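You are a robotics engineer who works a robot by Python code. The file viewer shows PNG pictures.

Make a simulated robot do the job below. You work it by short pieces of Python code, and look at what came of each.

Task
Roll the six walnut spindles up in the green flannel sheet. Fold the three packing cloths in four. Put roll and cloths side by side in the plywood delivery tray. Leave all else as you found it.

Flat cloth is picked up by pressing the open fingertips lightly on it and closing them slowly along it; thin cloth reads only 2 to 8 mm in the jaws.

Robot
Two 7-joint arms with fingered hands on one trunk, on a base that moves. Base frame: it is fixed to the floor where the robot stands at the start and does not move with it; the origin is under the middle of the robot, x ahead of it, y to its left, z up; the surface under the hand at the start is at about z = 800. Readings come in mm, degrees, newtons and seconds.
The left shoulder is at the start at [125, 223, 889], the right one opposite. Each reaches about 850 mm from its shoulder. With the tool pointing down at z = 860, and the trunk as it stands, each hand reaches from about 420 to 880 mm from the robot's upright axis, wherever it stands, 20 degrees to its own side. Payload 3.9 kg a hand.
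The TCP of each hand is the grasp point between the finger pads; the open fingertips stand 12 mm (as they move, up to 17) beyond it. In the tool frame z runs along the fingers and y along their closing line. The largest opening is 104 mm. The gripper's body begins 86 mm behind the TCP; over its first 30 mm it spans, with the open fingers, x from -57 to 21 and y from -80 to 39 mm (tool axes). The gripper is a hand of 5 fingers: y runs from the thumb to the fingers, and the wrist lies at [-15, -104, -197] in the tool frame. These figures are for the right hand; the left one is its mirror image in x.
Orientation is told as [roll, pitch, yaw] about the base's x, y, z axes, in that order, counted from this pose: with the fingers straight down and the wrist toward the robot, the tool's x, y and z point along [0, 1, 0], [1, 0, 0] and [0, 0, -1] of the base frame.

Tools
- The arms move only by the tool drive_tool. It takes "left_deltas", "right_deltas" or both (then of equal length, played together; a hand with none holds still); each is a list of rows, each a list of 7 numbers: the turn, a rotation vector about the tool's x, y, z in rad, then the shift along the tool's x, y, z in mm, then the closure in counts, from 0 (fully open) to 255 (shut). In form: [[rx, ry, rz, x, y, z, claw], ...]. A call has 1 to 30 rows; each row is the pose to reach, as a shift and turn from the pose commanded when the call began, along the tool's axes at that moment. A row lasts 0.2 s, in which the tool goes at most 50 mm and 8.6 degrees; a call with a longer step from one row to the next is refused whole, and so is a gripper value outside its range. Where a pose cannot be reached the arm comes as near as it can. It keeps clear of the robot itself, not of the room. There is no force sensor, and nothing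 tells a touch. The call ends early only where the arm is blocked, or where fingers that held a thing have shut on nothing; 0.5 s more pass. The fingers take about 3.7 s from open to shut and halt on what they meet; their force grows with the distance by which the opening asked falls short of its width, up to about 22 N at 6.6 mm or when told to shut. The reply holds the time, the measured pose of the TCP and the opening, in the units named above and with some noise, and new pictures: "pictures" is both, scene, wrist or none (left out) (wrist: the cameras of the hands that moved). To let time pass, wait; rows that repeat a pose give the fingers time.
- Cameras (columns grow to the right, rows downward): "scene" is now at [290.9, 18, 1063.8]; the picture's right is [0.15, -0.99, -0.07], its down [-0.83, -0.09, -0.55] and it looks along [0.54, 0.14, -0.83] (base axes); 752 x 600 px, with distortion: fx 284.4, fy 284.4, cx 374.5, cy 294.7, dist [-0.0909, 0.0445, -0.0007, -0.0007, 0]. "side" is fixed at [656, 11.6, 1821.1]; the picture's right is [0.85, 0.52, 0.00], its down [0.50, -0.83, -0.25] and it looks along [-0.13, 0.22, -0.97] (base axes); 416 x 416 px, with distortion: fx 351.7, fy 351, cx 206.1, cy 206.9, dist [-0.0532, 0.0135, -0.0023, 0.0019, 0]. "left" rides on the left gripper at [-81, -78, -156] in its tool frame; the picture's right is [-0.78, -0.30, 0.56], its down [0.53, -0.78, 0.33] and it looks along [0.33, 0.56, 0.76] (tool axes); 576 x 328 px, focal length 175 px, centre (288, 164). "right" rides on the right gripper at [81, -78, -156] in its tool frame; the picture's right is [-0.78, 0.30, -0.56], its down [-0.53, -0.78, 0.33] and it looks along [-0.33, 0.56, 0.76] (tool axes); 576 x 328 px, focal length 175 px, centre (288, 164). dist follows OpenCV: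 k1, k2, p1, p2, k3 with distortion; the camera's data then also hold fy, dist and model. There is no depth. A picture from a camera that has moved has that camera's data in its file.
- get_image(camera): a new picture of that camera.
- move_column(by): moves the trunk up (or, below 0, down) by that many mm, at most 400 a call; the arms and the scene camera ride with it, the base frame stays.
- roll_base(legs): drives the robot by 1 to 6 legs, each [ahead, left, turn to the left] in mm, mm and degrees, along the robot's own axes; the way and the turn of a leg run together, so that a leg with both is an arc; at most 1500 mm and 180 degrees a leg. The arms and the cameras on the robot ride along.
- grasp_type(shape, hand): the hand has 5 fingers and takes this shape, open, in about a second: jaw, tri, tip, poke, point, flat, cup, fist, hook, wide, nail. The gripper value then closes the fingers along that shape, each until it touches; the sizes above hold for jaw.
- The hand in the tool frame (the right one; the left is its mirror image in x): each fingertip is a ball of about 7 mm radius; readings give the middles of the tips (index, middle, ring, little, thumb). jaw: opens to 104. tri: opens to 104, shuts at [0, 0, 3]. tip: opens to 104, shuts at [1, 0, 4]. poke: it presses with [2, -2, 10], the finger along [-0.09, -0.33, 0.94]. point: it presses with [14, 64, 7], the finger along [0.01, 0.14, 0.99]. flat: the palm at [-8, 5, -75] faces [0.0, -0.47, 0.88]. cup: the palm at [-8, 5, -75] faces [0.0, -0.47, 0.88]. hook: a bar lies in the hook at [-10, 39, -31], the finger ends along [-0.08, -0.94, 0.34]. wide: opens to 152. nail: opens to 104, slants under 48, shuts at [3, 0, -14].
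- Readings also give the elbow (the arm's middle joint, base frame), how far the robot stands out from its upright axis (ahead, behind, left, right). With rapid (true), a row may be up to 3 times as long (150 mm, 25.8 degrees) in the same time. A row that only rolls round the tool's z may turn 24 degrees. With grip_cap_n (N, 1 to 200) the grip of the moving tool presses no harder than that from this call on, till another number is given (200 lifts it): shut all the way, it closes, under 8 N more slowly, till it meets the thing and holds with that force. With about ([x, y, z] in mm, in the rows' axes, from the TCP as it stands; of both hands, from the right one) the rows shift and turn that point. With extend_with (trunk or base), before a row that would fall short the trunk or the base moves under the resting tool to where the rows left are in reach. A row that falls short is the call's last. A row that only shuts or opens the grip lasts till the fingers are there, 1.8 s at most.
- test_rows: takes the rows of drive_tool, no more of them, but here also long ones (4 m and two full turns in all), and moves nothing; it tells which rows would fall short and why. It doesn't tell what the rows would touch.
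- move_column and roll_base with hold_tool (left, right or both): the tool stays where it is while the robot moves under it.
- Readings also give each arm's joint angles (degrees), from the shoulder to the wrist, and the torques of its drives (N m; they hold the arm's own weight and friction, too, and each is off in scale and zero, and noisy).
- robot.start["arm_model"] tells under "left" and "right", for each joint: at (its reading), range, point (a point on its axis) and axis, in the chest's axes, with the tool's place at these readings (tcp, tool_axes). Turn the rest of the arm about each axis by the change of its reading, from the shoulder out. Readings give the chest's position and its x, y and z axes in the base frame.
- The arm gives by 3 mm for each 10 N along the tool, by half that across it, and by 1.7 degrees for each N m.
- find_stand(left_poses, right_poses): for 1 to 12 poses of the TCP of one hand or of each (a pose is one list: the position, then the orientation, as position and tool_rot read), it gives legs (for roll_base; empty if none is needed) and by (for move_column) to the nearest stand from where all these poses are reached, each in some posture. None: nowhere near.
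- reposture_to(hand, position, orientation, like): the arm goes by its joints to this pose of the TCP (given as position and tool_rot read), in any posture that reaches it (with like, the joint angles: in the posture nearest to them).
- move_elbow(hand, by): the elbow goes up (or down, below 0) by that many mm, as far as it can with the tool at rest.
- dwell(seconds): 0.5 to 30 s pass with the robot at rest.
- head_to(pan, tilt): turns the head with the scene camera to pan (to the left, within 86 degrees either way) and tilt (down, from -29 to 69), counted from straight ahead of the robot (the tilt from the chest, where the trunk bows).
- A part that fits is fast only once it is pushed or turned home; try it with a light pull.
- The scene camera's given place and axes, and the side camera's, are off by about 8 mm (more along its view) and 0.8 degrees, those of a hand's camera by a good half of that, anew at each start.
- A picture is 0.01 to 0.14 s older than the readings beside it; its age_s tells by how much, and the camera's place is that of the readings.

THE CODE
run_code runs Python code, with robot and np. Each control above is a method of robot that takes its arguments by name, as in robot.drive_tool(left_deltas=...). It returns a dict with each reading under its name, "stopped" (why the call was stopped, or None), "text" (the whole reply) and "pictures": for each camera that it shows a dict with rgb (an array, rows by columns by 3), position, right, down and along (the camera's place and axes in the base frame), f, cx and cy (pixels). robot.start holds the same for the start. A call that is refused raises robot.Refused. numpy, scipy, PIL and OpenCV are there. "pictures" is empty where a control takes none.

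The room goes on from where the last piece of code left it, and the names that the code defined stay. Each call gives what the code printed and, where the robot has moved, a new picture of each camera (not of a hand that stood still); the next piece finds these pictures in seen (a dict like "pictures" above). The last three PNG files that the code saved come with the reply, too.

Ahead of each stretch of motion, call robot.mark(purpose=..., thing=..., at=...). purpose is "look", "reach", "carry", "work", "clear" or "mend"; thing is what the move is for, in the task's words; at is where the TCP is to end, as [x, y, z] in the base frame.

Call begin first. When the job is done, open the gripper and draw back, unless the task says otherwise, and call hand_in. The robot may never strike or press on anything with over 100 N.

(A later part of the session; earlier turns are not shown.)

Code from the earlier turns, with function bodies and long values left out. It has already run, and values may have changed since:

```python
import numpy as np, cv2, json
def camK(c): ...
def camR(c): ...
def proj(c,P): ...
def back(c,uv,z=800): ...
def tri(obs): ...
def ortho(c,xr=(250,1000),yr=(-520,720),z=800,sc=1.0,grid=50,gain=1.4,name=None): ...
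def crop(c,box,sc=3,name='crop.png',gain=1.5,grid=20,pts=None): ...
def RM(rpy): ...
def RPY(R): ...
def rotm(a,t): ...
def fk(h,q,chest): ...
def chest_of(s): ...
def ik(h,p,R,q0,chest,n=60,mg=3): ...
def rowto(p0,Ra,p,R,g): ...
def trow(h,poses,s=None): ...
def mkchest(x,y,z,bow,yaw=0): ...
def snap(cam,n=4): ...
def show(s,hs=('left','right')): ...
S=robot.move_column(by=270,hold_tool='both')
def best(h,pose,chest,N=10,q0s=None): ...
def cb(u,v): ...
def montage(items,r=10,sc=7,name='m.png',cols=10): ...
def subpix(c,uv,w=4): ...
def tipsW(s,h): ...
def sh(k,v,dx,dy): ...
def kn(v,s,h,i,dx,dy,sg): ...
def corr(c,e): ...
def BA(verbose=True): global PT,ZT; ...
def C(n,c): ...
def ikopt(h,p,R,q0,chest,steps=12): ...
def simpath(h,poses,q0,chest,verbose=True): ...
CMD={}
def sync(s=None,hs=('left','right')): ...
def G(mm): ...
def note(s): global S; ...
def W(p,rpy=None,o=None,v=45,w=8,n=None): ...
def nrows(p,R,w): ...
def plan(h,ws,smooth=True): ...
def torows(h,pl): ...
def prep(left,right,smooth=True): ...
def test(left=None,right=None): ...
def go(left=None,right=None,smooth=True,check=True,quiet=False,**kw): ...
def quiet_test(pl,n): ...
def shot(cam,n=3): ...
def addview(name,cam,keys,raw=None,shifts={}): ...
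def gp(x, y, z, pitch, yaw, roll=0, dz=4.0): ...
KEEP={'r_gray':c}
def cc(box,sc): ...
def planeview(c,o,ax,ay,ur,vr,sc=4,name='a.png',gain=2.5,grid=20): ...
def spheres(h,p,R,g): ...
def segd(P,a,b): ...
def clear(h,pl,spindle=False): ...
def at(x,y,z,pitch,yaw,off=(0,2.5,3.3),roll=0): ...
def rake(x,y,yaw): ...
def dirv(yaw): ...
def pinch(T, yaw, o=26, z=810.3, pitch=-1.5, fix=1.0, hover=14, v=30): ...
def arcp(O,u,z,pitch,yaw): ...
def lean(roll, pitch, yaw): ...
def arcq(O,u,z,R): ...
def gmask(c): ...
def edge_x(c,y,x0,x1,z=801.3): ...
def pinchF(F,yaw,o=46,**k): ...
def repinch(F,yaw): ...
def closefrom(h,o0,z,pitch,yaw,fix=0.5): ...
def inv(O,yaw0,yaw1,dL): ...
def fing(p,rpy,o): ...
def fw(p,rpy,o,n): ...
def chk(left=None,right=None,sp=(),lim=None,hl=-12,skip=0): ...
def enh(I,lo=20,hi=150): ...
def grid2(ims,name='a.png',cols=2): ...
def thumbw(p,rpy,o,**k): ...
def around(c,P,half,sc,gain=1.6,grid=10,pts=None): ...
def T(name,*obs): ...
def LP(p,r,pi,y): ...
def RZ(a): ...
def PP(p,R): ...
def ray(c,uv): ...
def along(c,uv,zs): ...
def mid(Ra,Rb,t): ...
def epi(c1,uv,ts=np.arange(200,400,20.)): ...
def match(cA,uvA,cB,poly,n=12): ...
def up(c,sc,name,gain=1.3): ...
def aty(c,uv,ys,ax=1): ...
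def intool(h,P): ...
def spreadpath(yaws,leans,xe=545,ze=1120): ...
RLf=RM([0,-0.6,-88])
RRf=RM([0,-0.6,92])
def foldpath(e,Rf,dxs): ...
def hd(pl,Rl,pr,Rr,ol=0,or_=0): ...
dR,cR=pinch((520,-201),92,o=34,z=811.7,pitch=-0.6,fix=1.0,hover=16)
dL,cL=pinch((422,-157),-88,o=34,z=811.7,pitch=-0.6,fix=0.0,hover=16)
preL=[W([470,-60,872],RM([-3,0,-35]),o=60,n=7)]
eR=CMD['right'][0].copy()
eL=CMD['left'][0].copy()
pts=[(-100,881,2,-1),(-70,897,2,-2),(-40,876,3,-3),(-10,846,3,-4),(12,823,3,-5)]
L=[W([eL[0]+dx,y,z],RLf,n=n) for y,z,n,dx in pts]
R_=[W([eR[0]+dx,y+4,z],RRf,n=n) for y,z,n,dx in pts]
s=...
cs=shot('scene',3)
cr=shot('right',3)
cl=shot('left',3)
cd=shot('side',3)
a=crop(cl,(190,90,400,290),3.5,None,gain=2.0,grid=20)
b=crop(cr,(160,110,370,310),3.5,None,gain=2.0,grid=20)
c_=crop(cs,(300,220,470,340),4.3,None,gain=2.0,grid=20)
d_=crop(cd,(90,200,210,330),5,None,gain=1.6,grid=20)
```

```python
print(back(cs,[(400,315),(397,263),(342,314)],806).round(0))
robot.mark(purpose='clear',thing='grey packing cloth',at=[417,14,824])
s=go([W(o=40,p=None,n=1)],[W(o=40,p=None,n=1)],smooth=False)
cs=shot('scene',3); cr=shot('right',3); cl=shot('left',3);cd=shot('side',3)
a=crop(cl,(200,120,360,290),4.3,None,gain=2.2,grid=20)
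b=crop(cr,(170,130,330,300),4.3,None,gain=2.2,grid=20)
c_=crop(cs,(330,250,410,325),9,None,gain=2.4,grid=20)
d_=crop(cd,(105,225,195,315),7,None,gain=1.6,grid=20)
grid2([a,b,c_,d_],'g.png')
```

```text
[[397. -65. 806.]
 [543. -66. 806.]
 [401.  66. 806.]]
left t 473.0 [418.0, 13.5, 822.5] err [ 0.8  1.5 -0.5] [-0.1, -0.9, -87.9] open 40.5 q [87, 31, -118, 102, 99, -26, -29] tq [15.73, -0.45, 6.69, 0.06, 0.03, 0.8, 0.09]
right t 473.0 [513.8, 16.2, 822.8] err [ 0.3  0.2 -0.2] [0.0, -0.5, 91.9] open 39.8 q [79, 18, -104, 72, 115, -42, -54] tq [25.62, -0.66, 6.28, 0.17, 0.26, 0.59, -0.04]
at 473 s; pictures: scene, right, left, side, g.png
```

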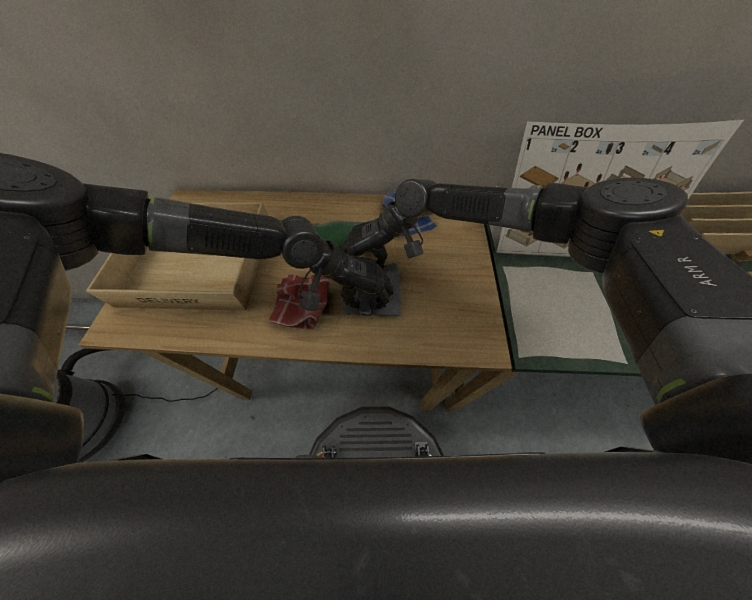

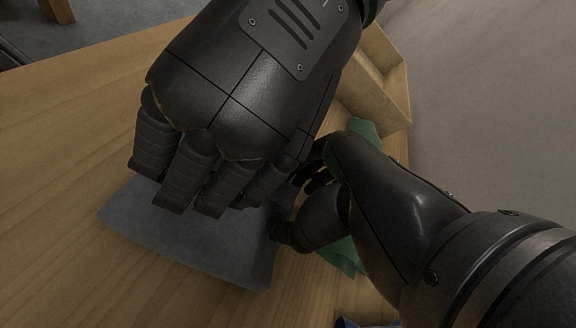

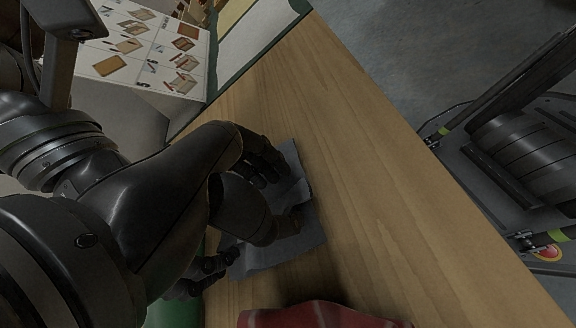

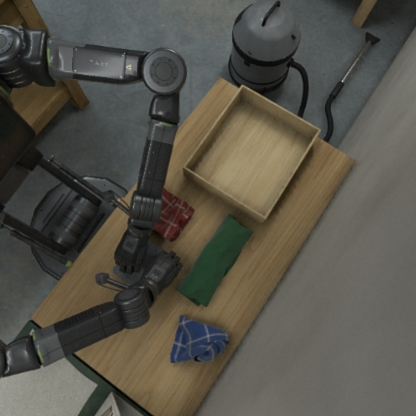

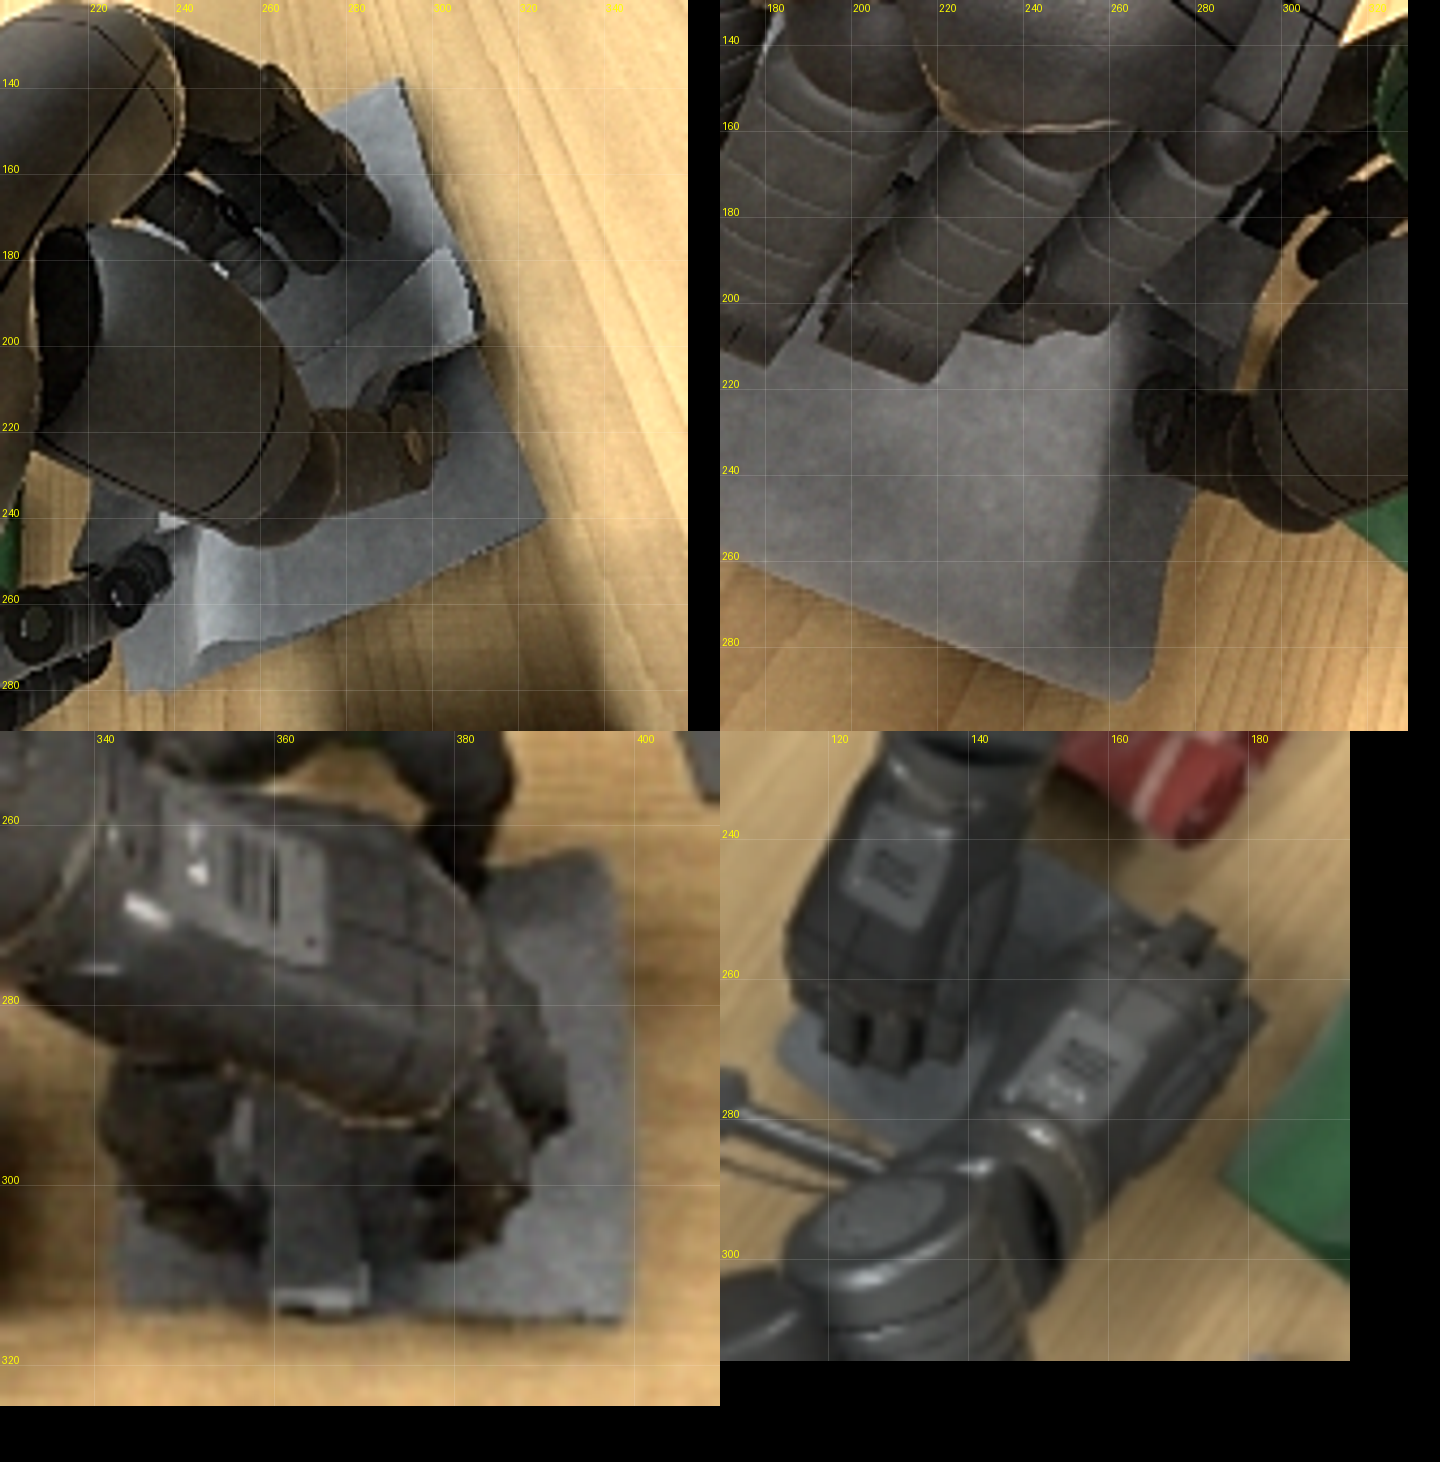

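```python
cs=shot('scene',6); cr=shot('right',6); cl=shot('left',6)
a=crop(cl,(260,160,320,220),12,None,gain=2.2,grid=10)
b=crop(cr,(245,170,305,230),12,None,gain=2.8,grid=10)
c_=crop(cs,(345,285,390,325),16,None,gain=2.8,grid=10)
d_=crop(cl,(205,215,265,275),12,None,gain=2.2,grid=10)
grid2([a,b,c_,d_],'g.png')
print(T('flap near corner',(cl,(303,178)),(cs,(370,310))))
print(tipsW(S,'left').round(1));print(tipsW(S,'right').round(1))
```

```text
flap near corner [400.2   3.2 818.1] [3.8, 3.8]
[400.2212683    3.24325011 818.10846773]
[[413.5 -14.1 818.7]
 [430.  -13.3 818.8]
 [446.7 -12.3 822.8]
 [461.7 -14.3 834.9]
 [416.9  41.7 818.6]]
[[506.6  42.4 819. ]
 [524.4  44.1 818.7]
 [541.   44.3 822. ]
 [554.8  48.2 835.2]
 [514.8 -11.6 820.1]]
at 473 s; pictures: g.png
```

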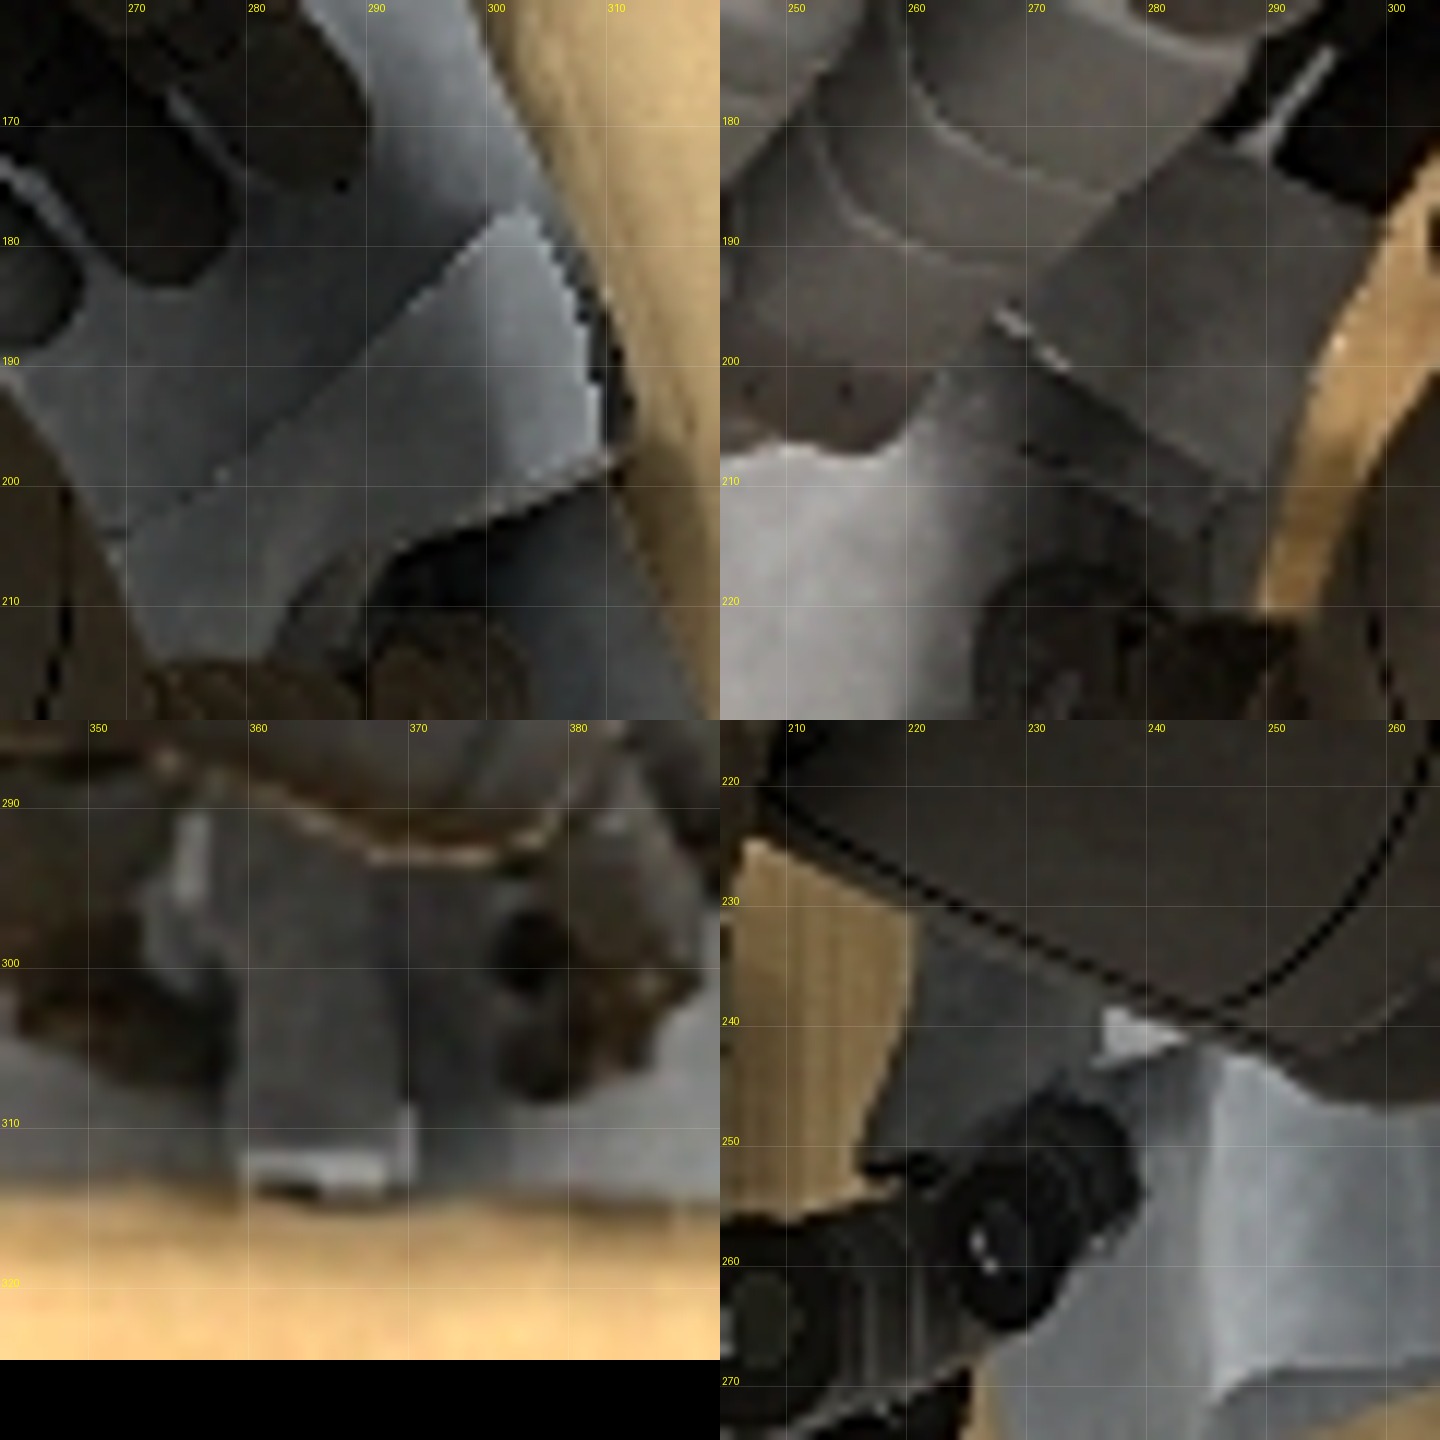

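```python
robot.mark(purpose='work',thing='grey packing cloth, lay the hem flat',at=[417,70,821])
xl,xr=CMD['left'][0][0],CMD['right'][0][0]
pts=[(14,820.5,40,1),(30,820.3,38,3),(50,820.3,33,3),(68,821.5,28,3),(78,835,26,2),(78,885,26,2)]
L=[W([xl,y,z],RLf,o=o,n=n) for y,z,o,n in pts];R_=[W([xr,y+3,z-0.5],RRf,o=o,n=n) for y,z,o,n in pts]
if chk(L,R_): s=go(L,R_)
cs=shot('scene',3); cr=shot('right',3); cl=shot('left',3);cd=shot('side',3)
a=crop(cl,(200,90,380,260),4,None,gain=2.0,grid=20)
b=crop(cr,(100,150,330,328),3.2,None,gain=2.2,grid=20)
c_=crop(cs,(330,250,410,325),9,None,gain=2.2,grid=20)
d_=crop(cd,(105,225,195,315),7,None,gain=1.6,grid=20)
grid2([a,b,c_,d_],'g.png')
```

```text
left {'tray': (129.1, 10), 'wall': (336.7, 1), 'table': (8.9, 7)}
right {'tray': (155.7, 12), 'wall': (221.4, 1), 'table': (8.4, 7)}
hands 13 
14 rows: every row is in reach
left t 476.3 [418.0, 79.3, 885.0] err [0.8 1.3 0. ] [0.0, -0.9, -87.9] open 27.4 q [94, 45, -114, 110, 107, -34, -38] tq [14.19, -0.63, 7.04, -0.23, 0.33, 0.61, 0.0]
right t 476.3 [513.7, 82.0, 884.3] err [ 0.2  1.  -0.2] [0.0, -0.5, 91.9] open 26.3 q [86, 10, -104, 71, 117, -44, -45] tq [25.46, -0.58, 6.42, -0.57, 0.34, 0.65, -0.17]
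at 476 s; pictures: scene, right, left, side, g.png
```

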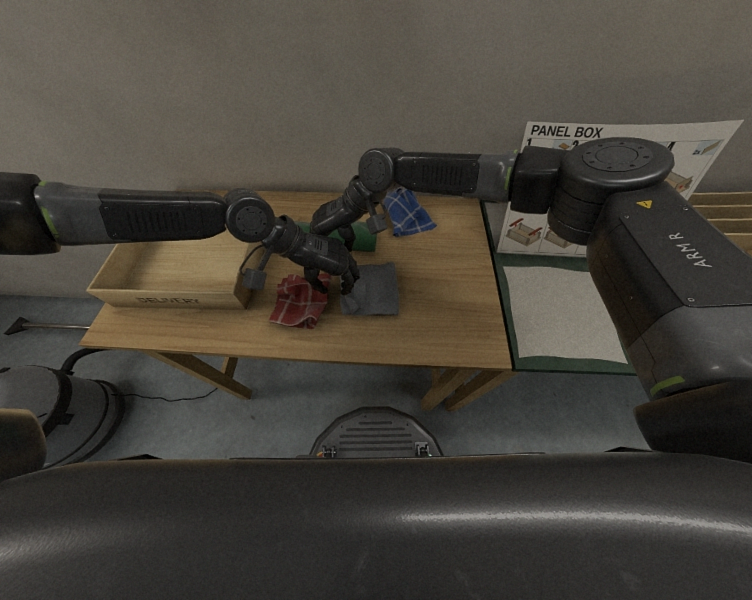

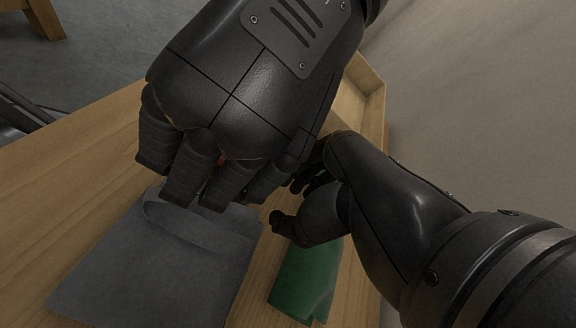

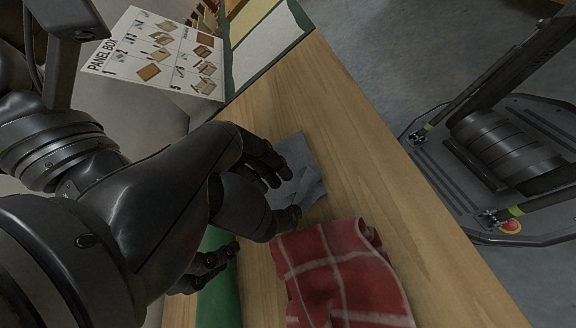

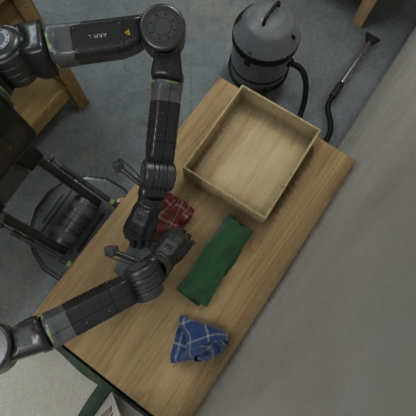

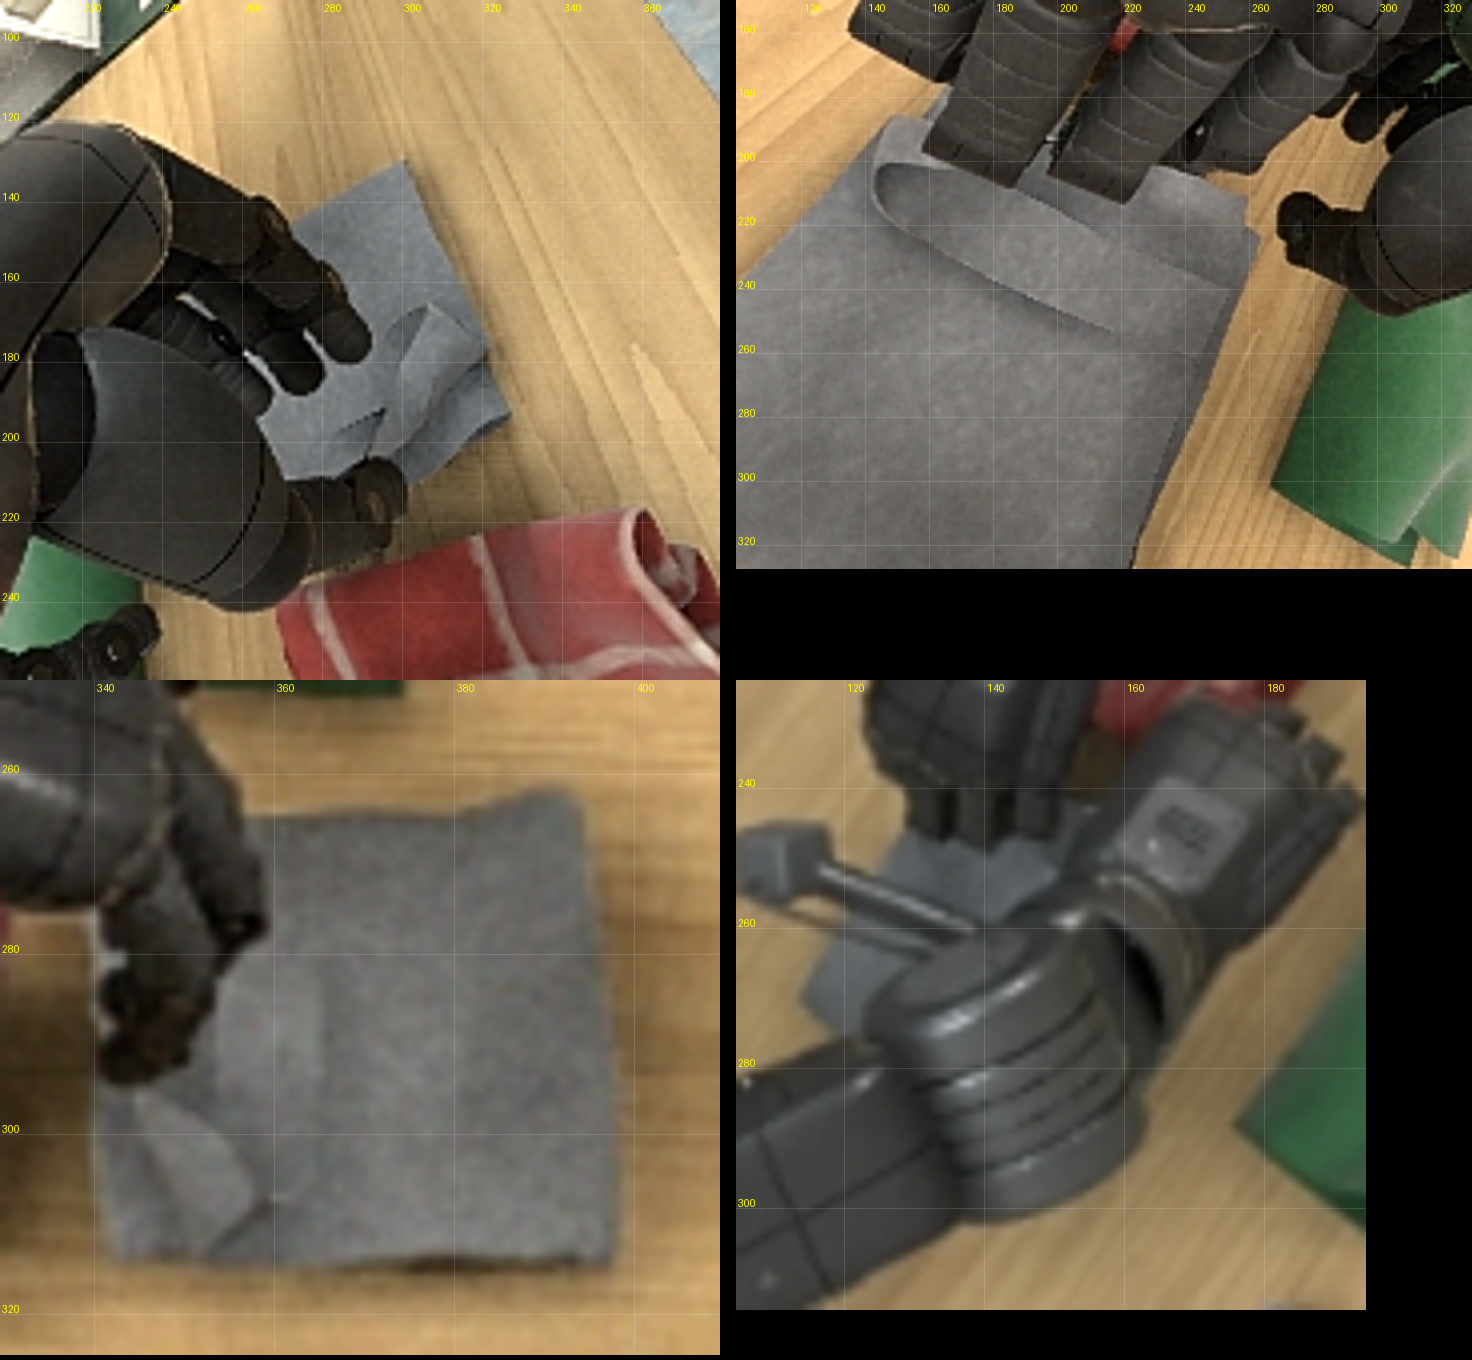

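```python
cs=shot('scene',6); cr=shot('right',6); cl=shot('left',6)
a=ortho(cr,(380,560),(-90,100),810,4,grid=20,gain=2.0,name=None)
b=ortho(cl,(380,560),(-90,100),810,4,grid=20,gain=2.0,name=None)
c_=ortho(cs,(380,560),(-90,100),810,4,grid=20,gain=2.0,name=None)
grid2([a,b,c_],'g.png')
```

```text
at 476 s; pictures: g.png
```

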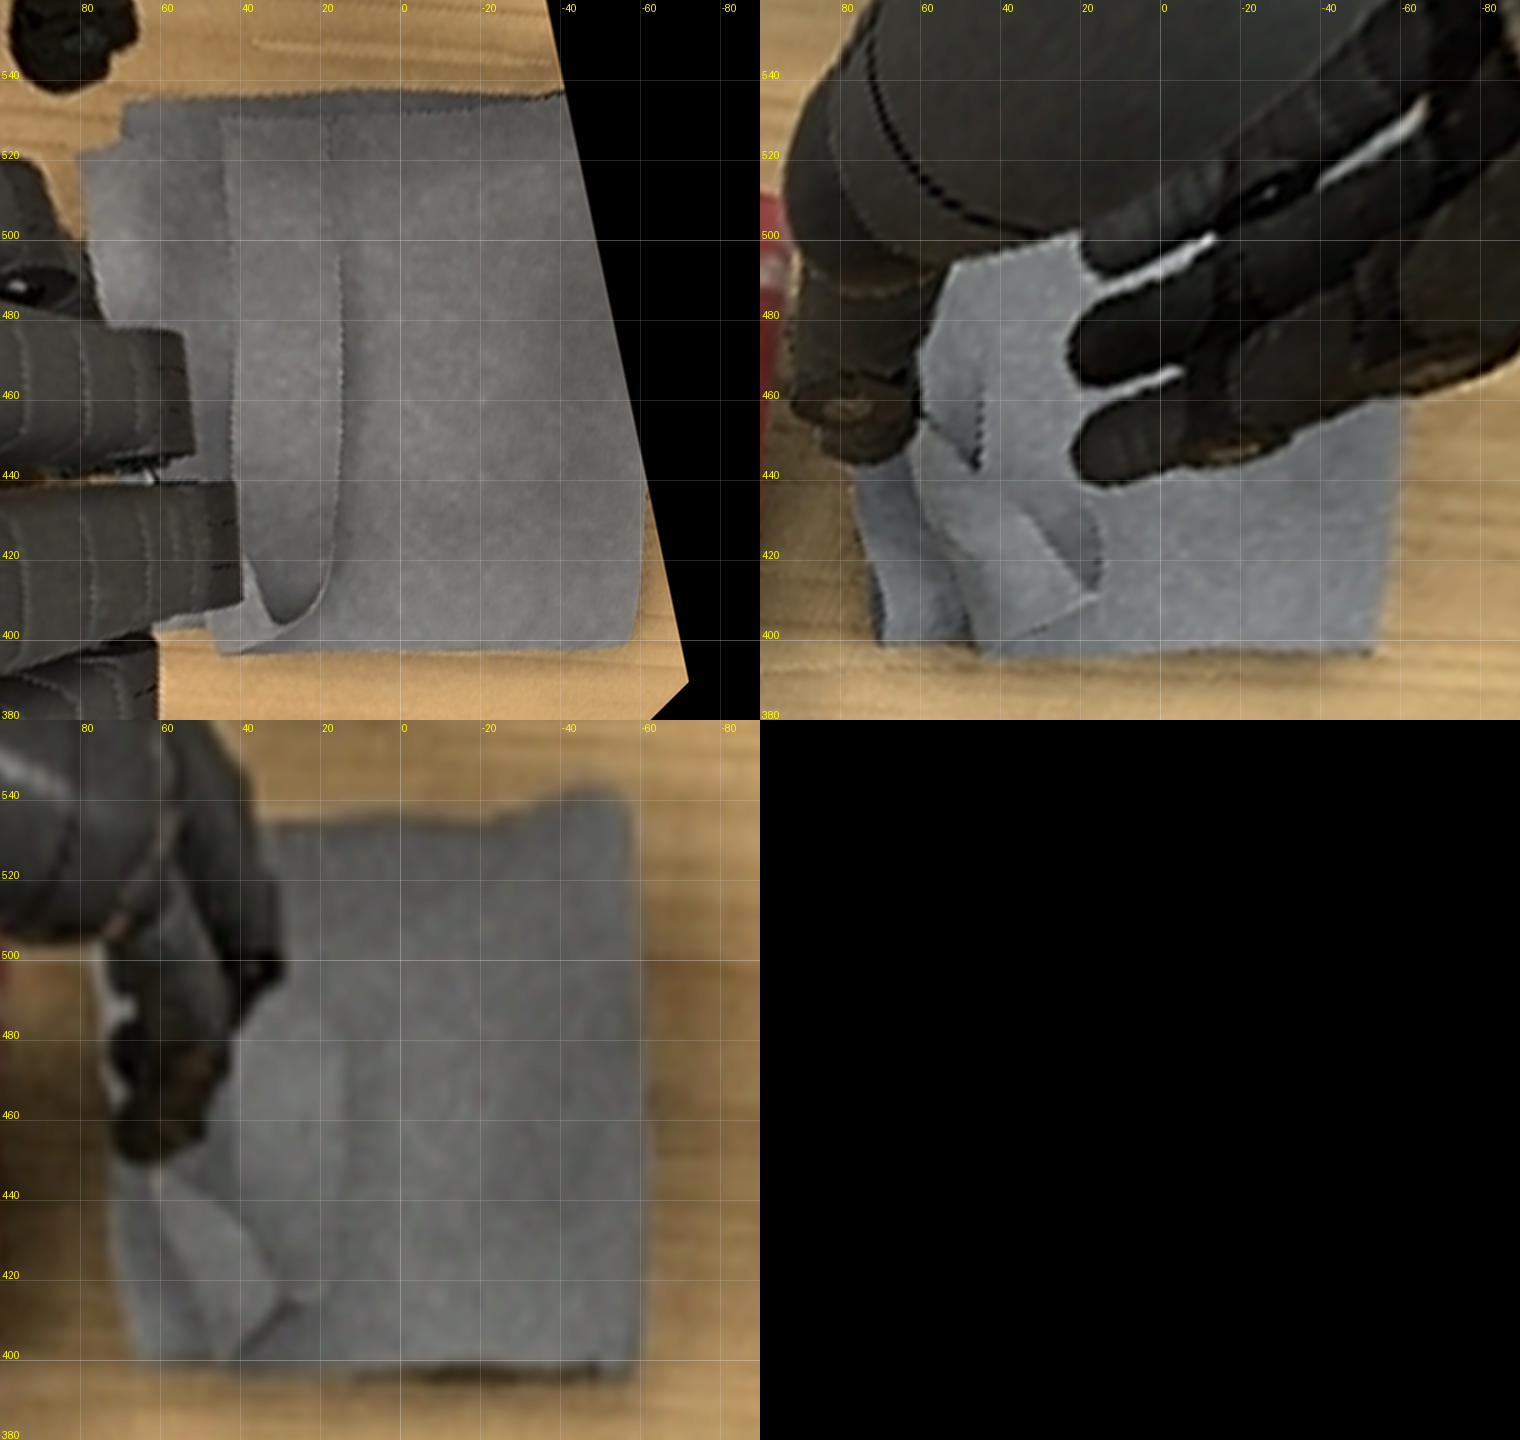

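```python
cd=shot('side',8)
a=ortho(cd,(600,800),(-220,0),815,3.3,grid=20,gain=1.6,name=None)
b=ortho(KEEP['l_blue'],(600,800),(-220,0),815,3.3,grid=20,gain=1.8,name=None)
c_=ortho(cs,(600,800),(-220,0),815,3.3,grid=20,gain=1.8,name=None)
grid2([a,b,c_],'g.png')
print(KEEP.keys(),KEEP['l_blue']['position'])
around(KEEP['l_blue'],(700,-110,815),75,8,gain=1.8,grid=20).save('b.png')
```

```text
dict_keys(['r_gray', 'r_red', 'l_blue', 'r_gray2', 'scene240', 'side240', 'l_red', 'r_all', 'scene245', 'r_gray3', 'l_gray3', 'scene335', 'side335', 'l_g4', 'r_g4', 'scene361', 'side361']) [ 464.67868398   94.01570968 1050.55086839]
at 476 s; pictures: g.png, b.png
```

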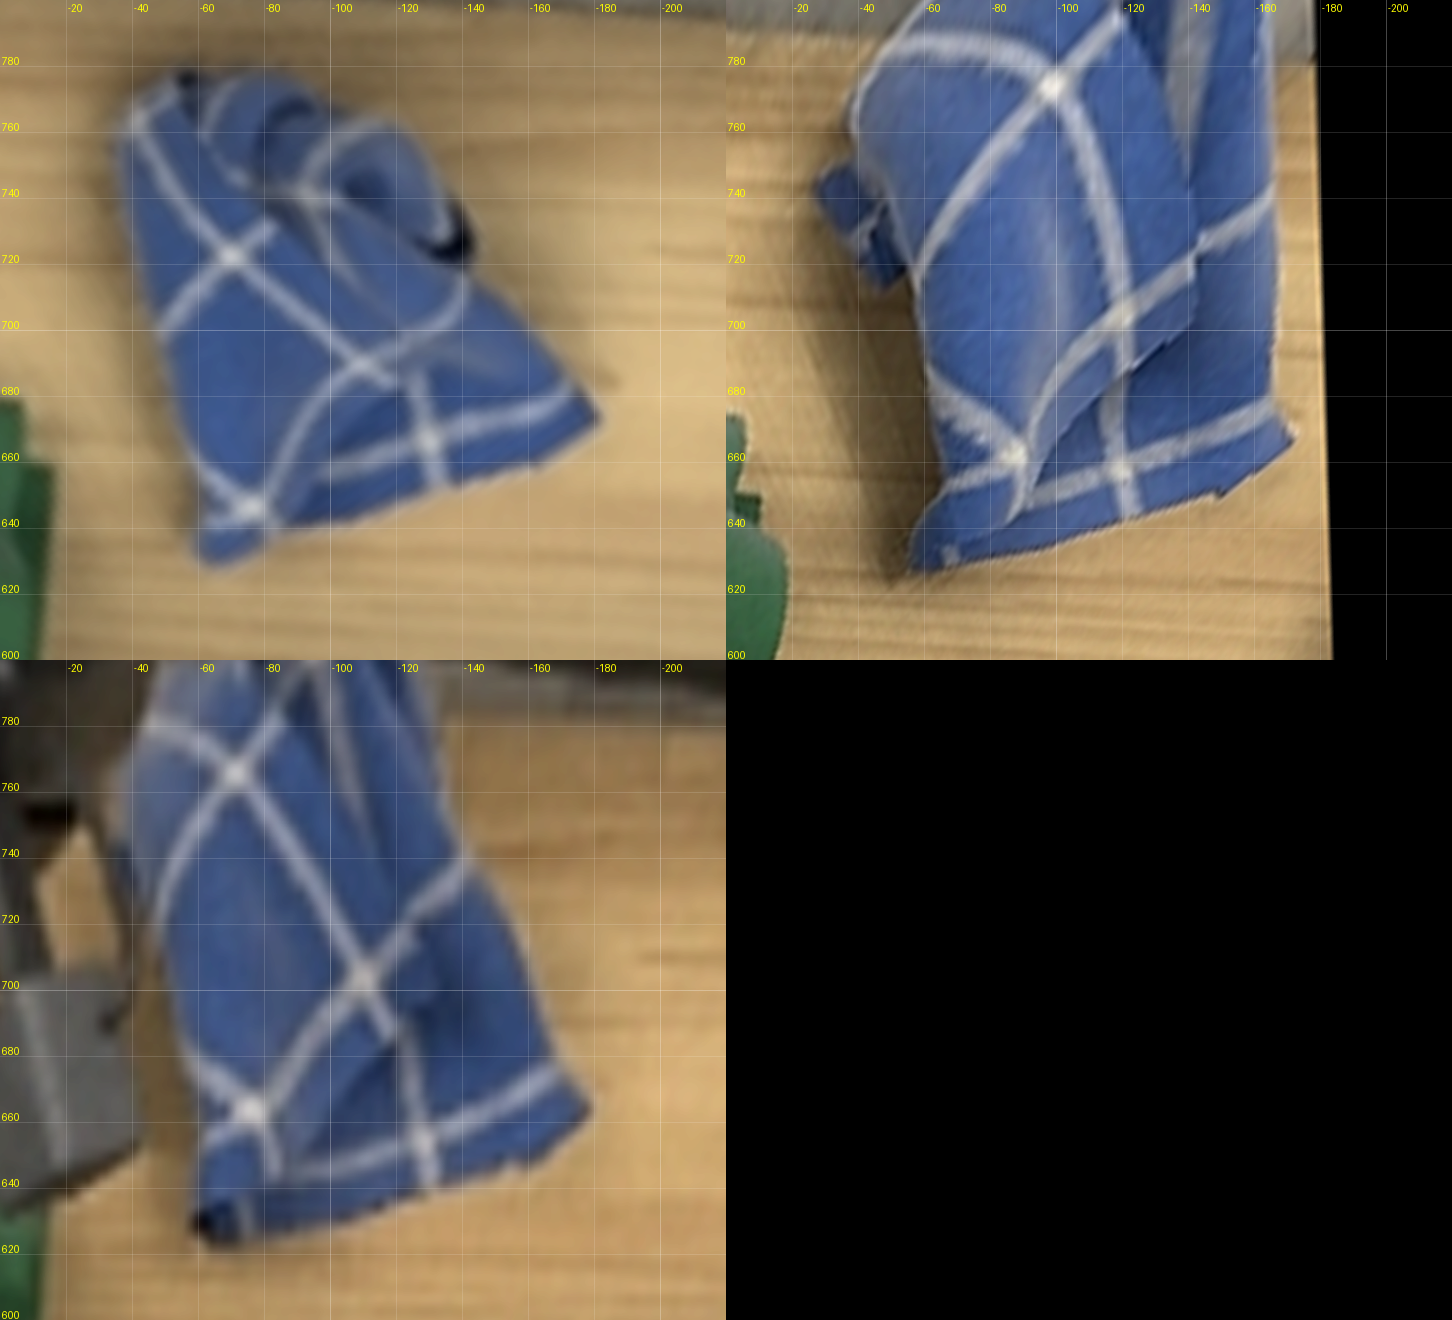

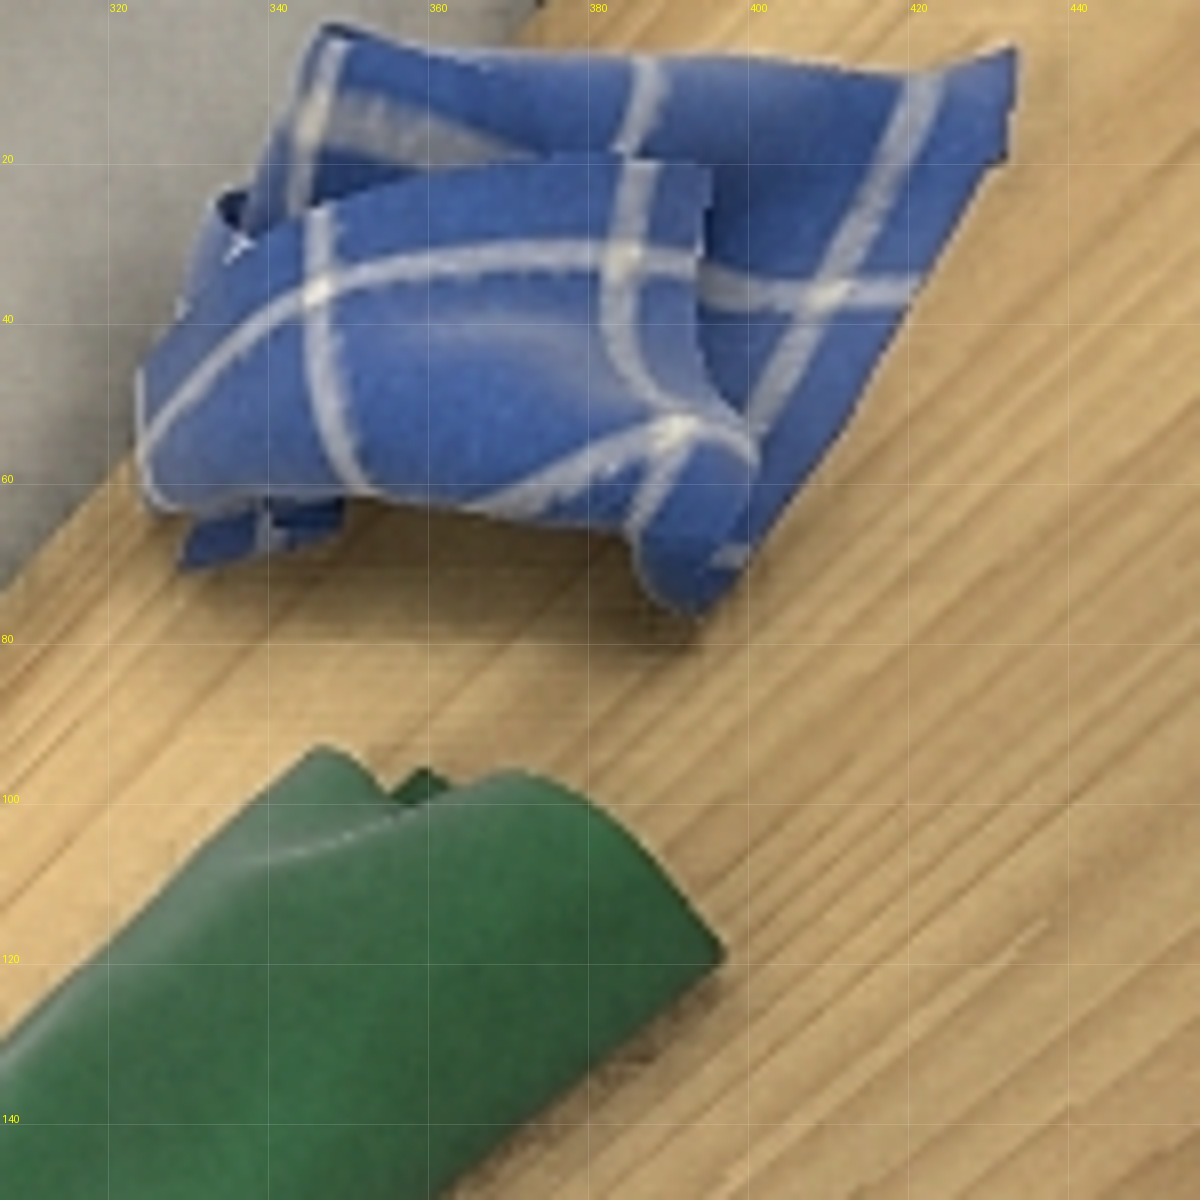

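```python
def thumbTCP(P,R,o,h='right'):
    return np.array(P,float)-R@np.array([0,-o/2-7.5,2.7])
Rp=RM([0,-28,92]);o=60
path=[((404,-6,850),6),((404,-2,816.5),3),((407,22,816),3),((415,45,816.5),3),((435,56,817),3),((480,56,817),4),((530,57,817),4),((545,57,850),2)]
R_=[W([505,70,890],RM([0,-8,92]),o=40,n=4)]+[W(thumbTCP(P,Rp,o),Rp,o=o,n=n) for P,n in path]
L=[W([430,185,945],RZ(-60)@lean(-15,0,0),o=28,n=5),W([480,215,1000],RZ(-15)@lean(-60,0,0),o=28,n=8)]
ok=chk(L,R_);print(ok)
```

```text
left {'tray': (94.7, 13), 'wall': (285.5, 13), 'table': (79.1, 1)}
right {'tray': (154.9, 32), 'wall': (187.9, 32), 'table': (8.1, 16)}
hands 3 
32 rows: every row is in reach
True
at 476 s; pictures: scene, side
```

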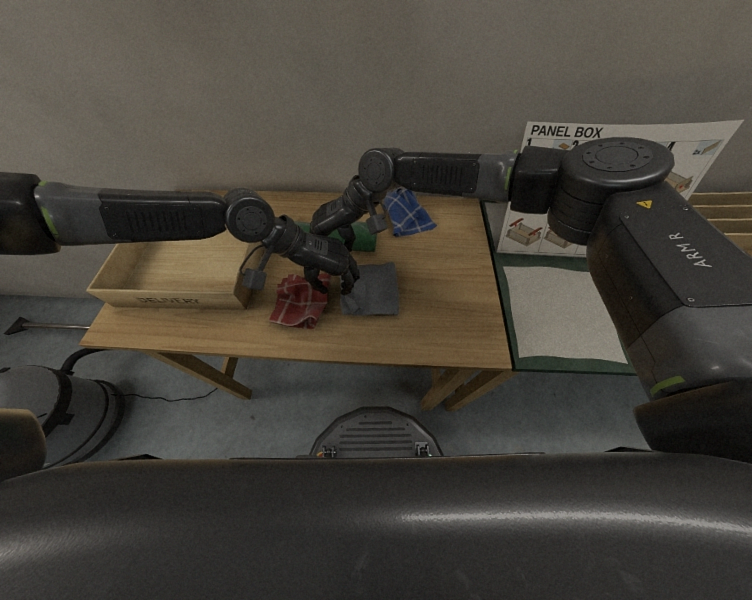

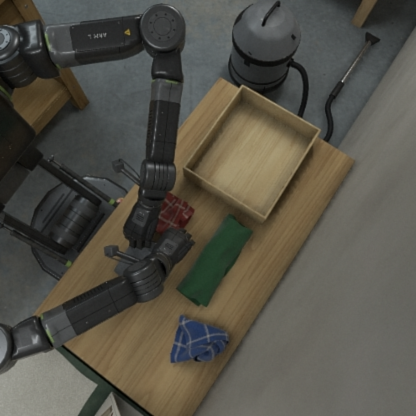

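```python
robot.mark(purpose='work',thing='grey packing cloth, lay the hem flat',at=thumbTCP((530,57,817),Rp,o).round(0).tolist())
R_=[W([513,72,886],RM([0,-4,92]),o=34,n=3)]+[W(thumbTCP(P,Rp,o),Rp,o=o,n=n) for P,n in path]
L=[W([414,170,920],RM([0,-1,-86]),o=28,n=3),W([430,215,965],RZ(-60)@lean(-15,0,0),o=28,n=4),W([480,215,1000],RZ(-15)@lean(-60,0,0),o=28,n=9)]
ok=chk(L,R_);print(ok)
if ok: s=go(L,R_)
cs=shot('scene',5); cr=shot('right',4); cl=shot('left',4);cd=shot('side',4)
ims=[ortho(c,(380,570),(-90,110),809,3.5,grid=20,gain=g,name=None) for c,g in((cr,2),(cl,2),(cs,2),(cd,1.5))]
grid2(ims,'g.png')
```

```text
left {'tray': (93.9, 5), 'wall': (285.5, 16), 'table': (79.4, 1)}
right {'tray': (154.9, 31), 'wall': (187.9, 31), 'table': (8.1, 15)}
hands 15 
31 rows: every row is in reach
True
left t 484.3 [480.4, 215.8, 1000.0] err [0.4 0.8 0. ] [-60.2, -0.3, -15.0] open 29.2 q [79, 74, -95, 99, 156, -36, -15] tq [11.36, 2.83, 7.35, 0.2, 0.56, 0.21, 0.0]
right t 484.3 [544.2, 90.2, 869.8] err [ 0.3  1.4 -0.2] [0.0, -27.6, 91.8] open 59.4 q [65, 14, -79, 59, 130, -47, -80] tq [24.88, -0.53, 5.73, 3.75, 0.66, 0.33, -0.08]
at 484 s; pictures: scene, right, left, side, g.png
```

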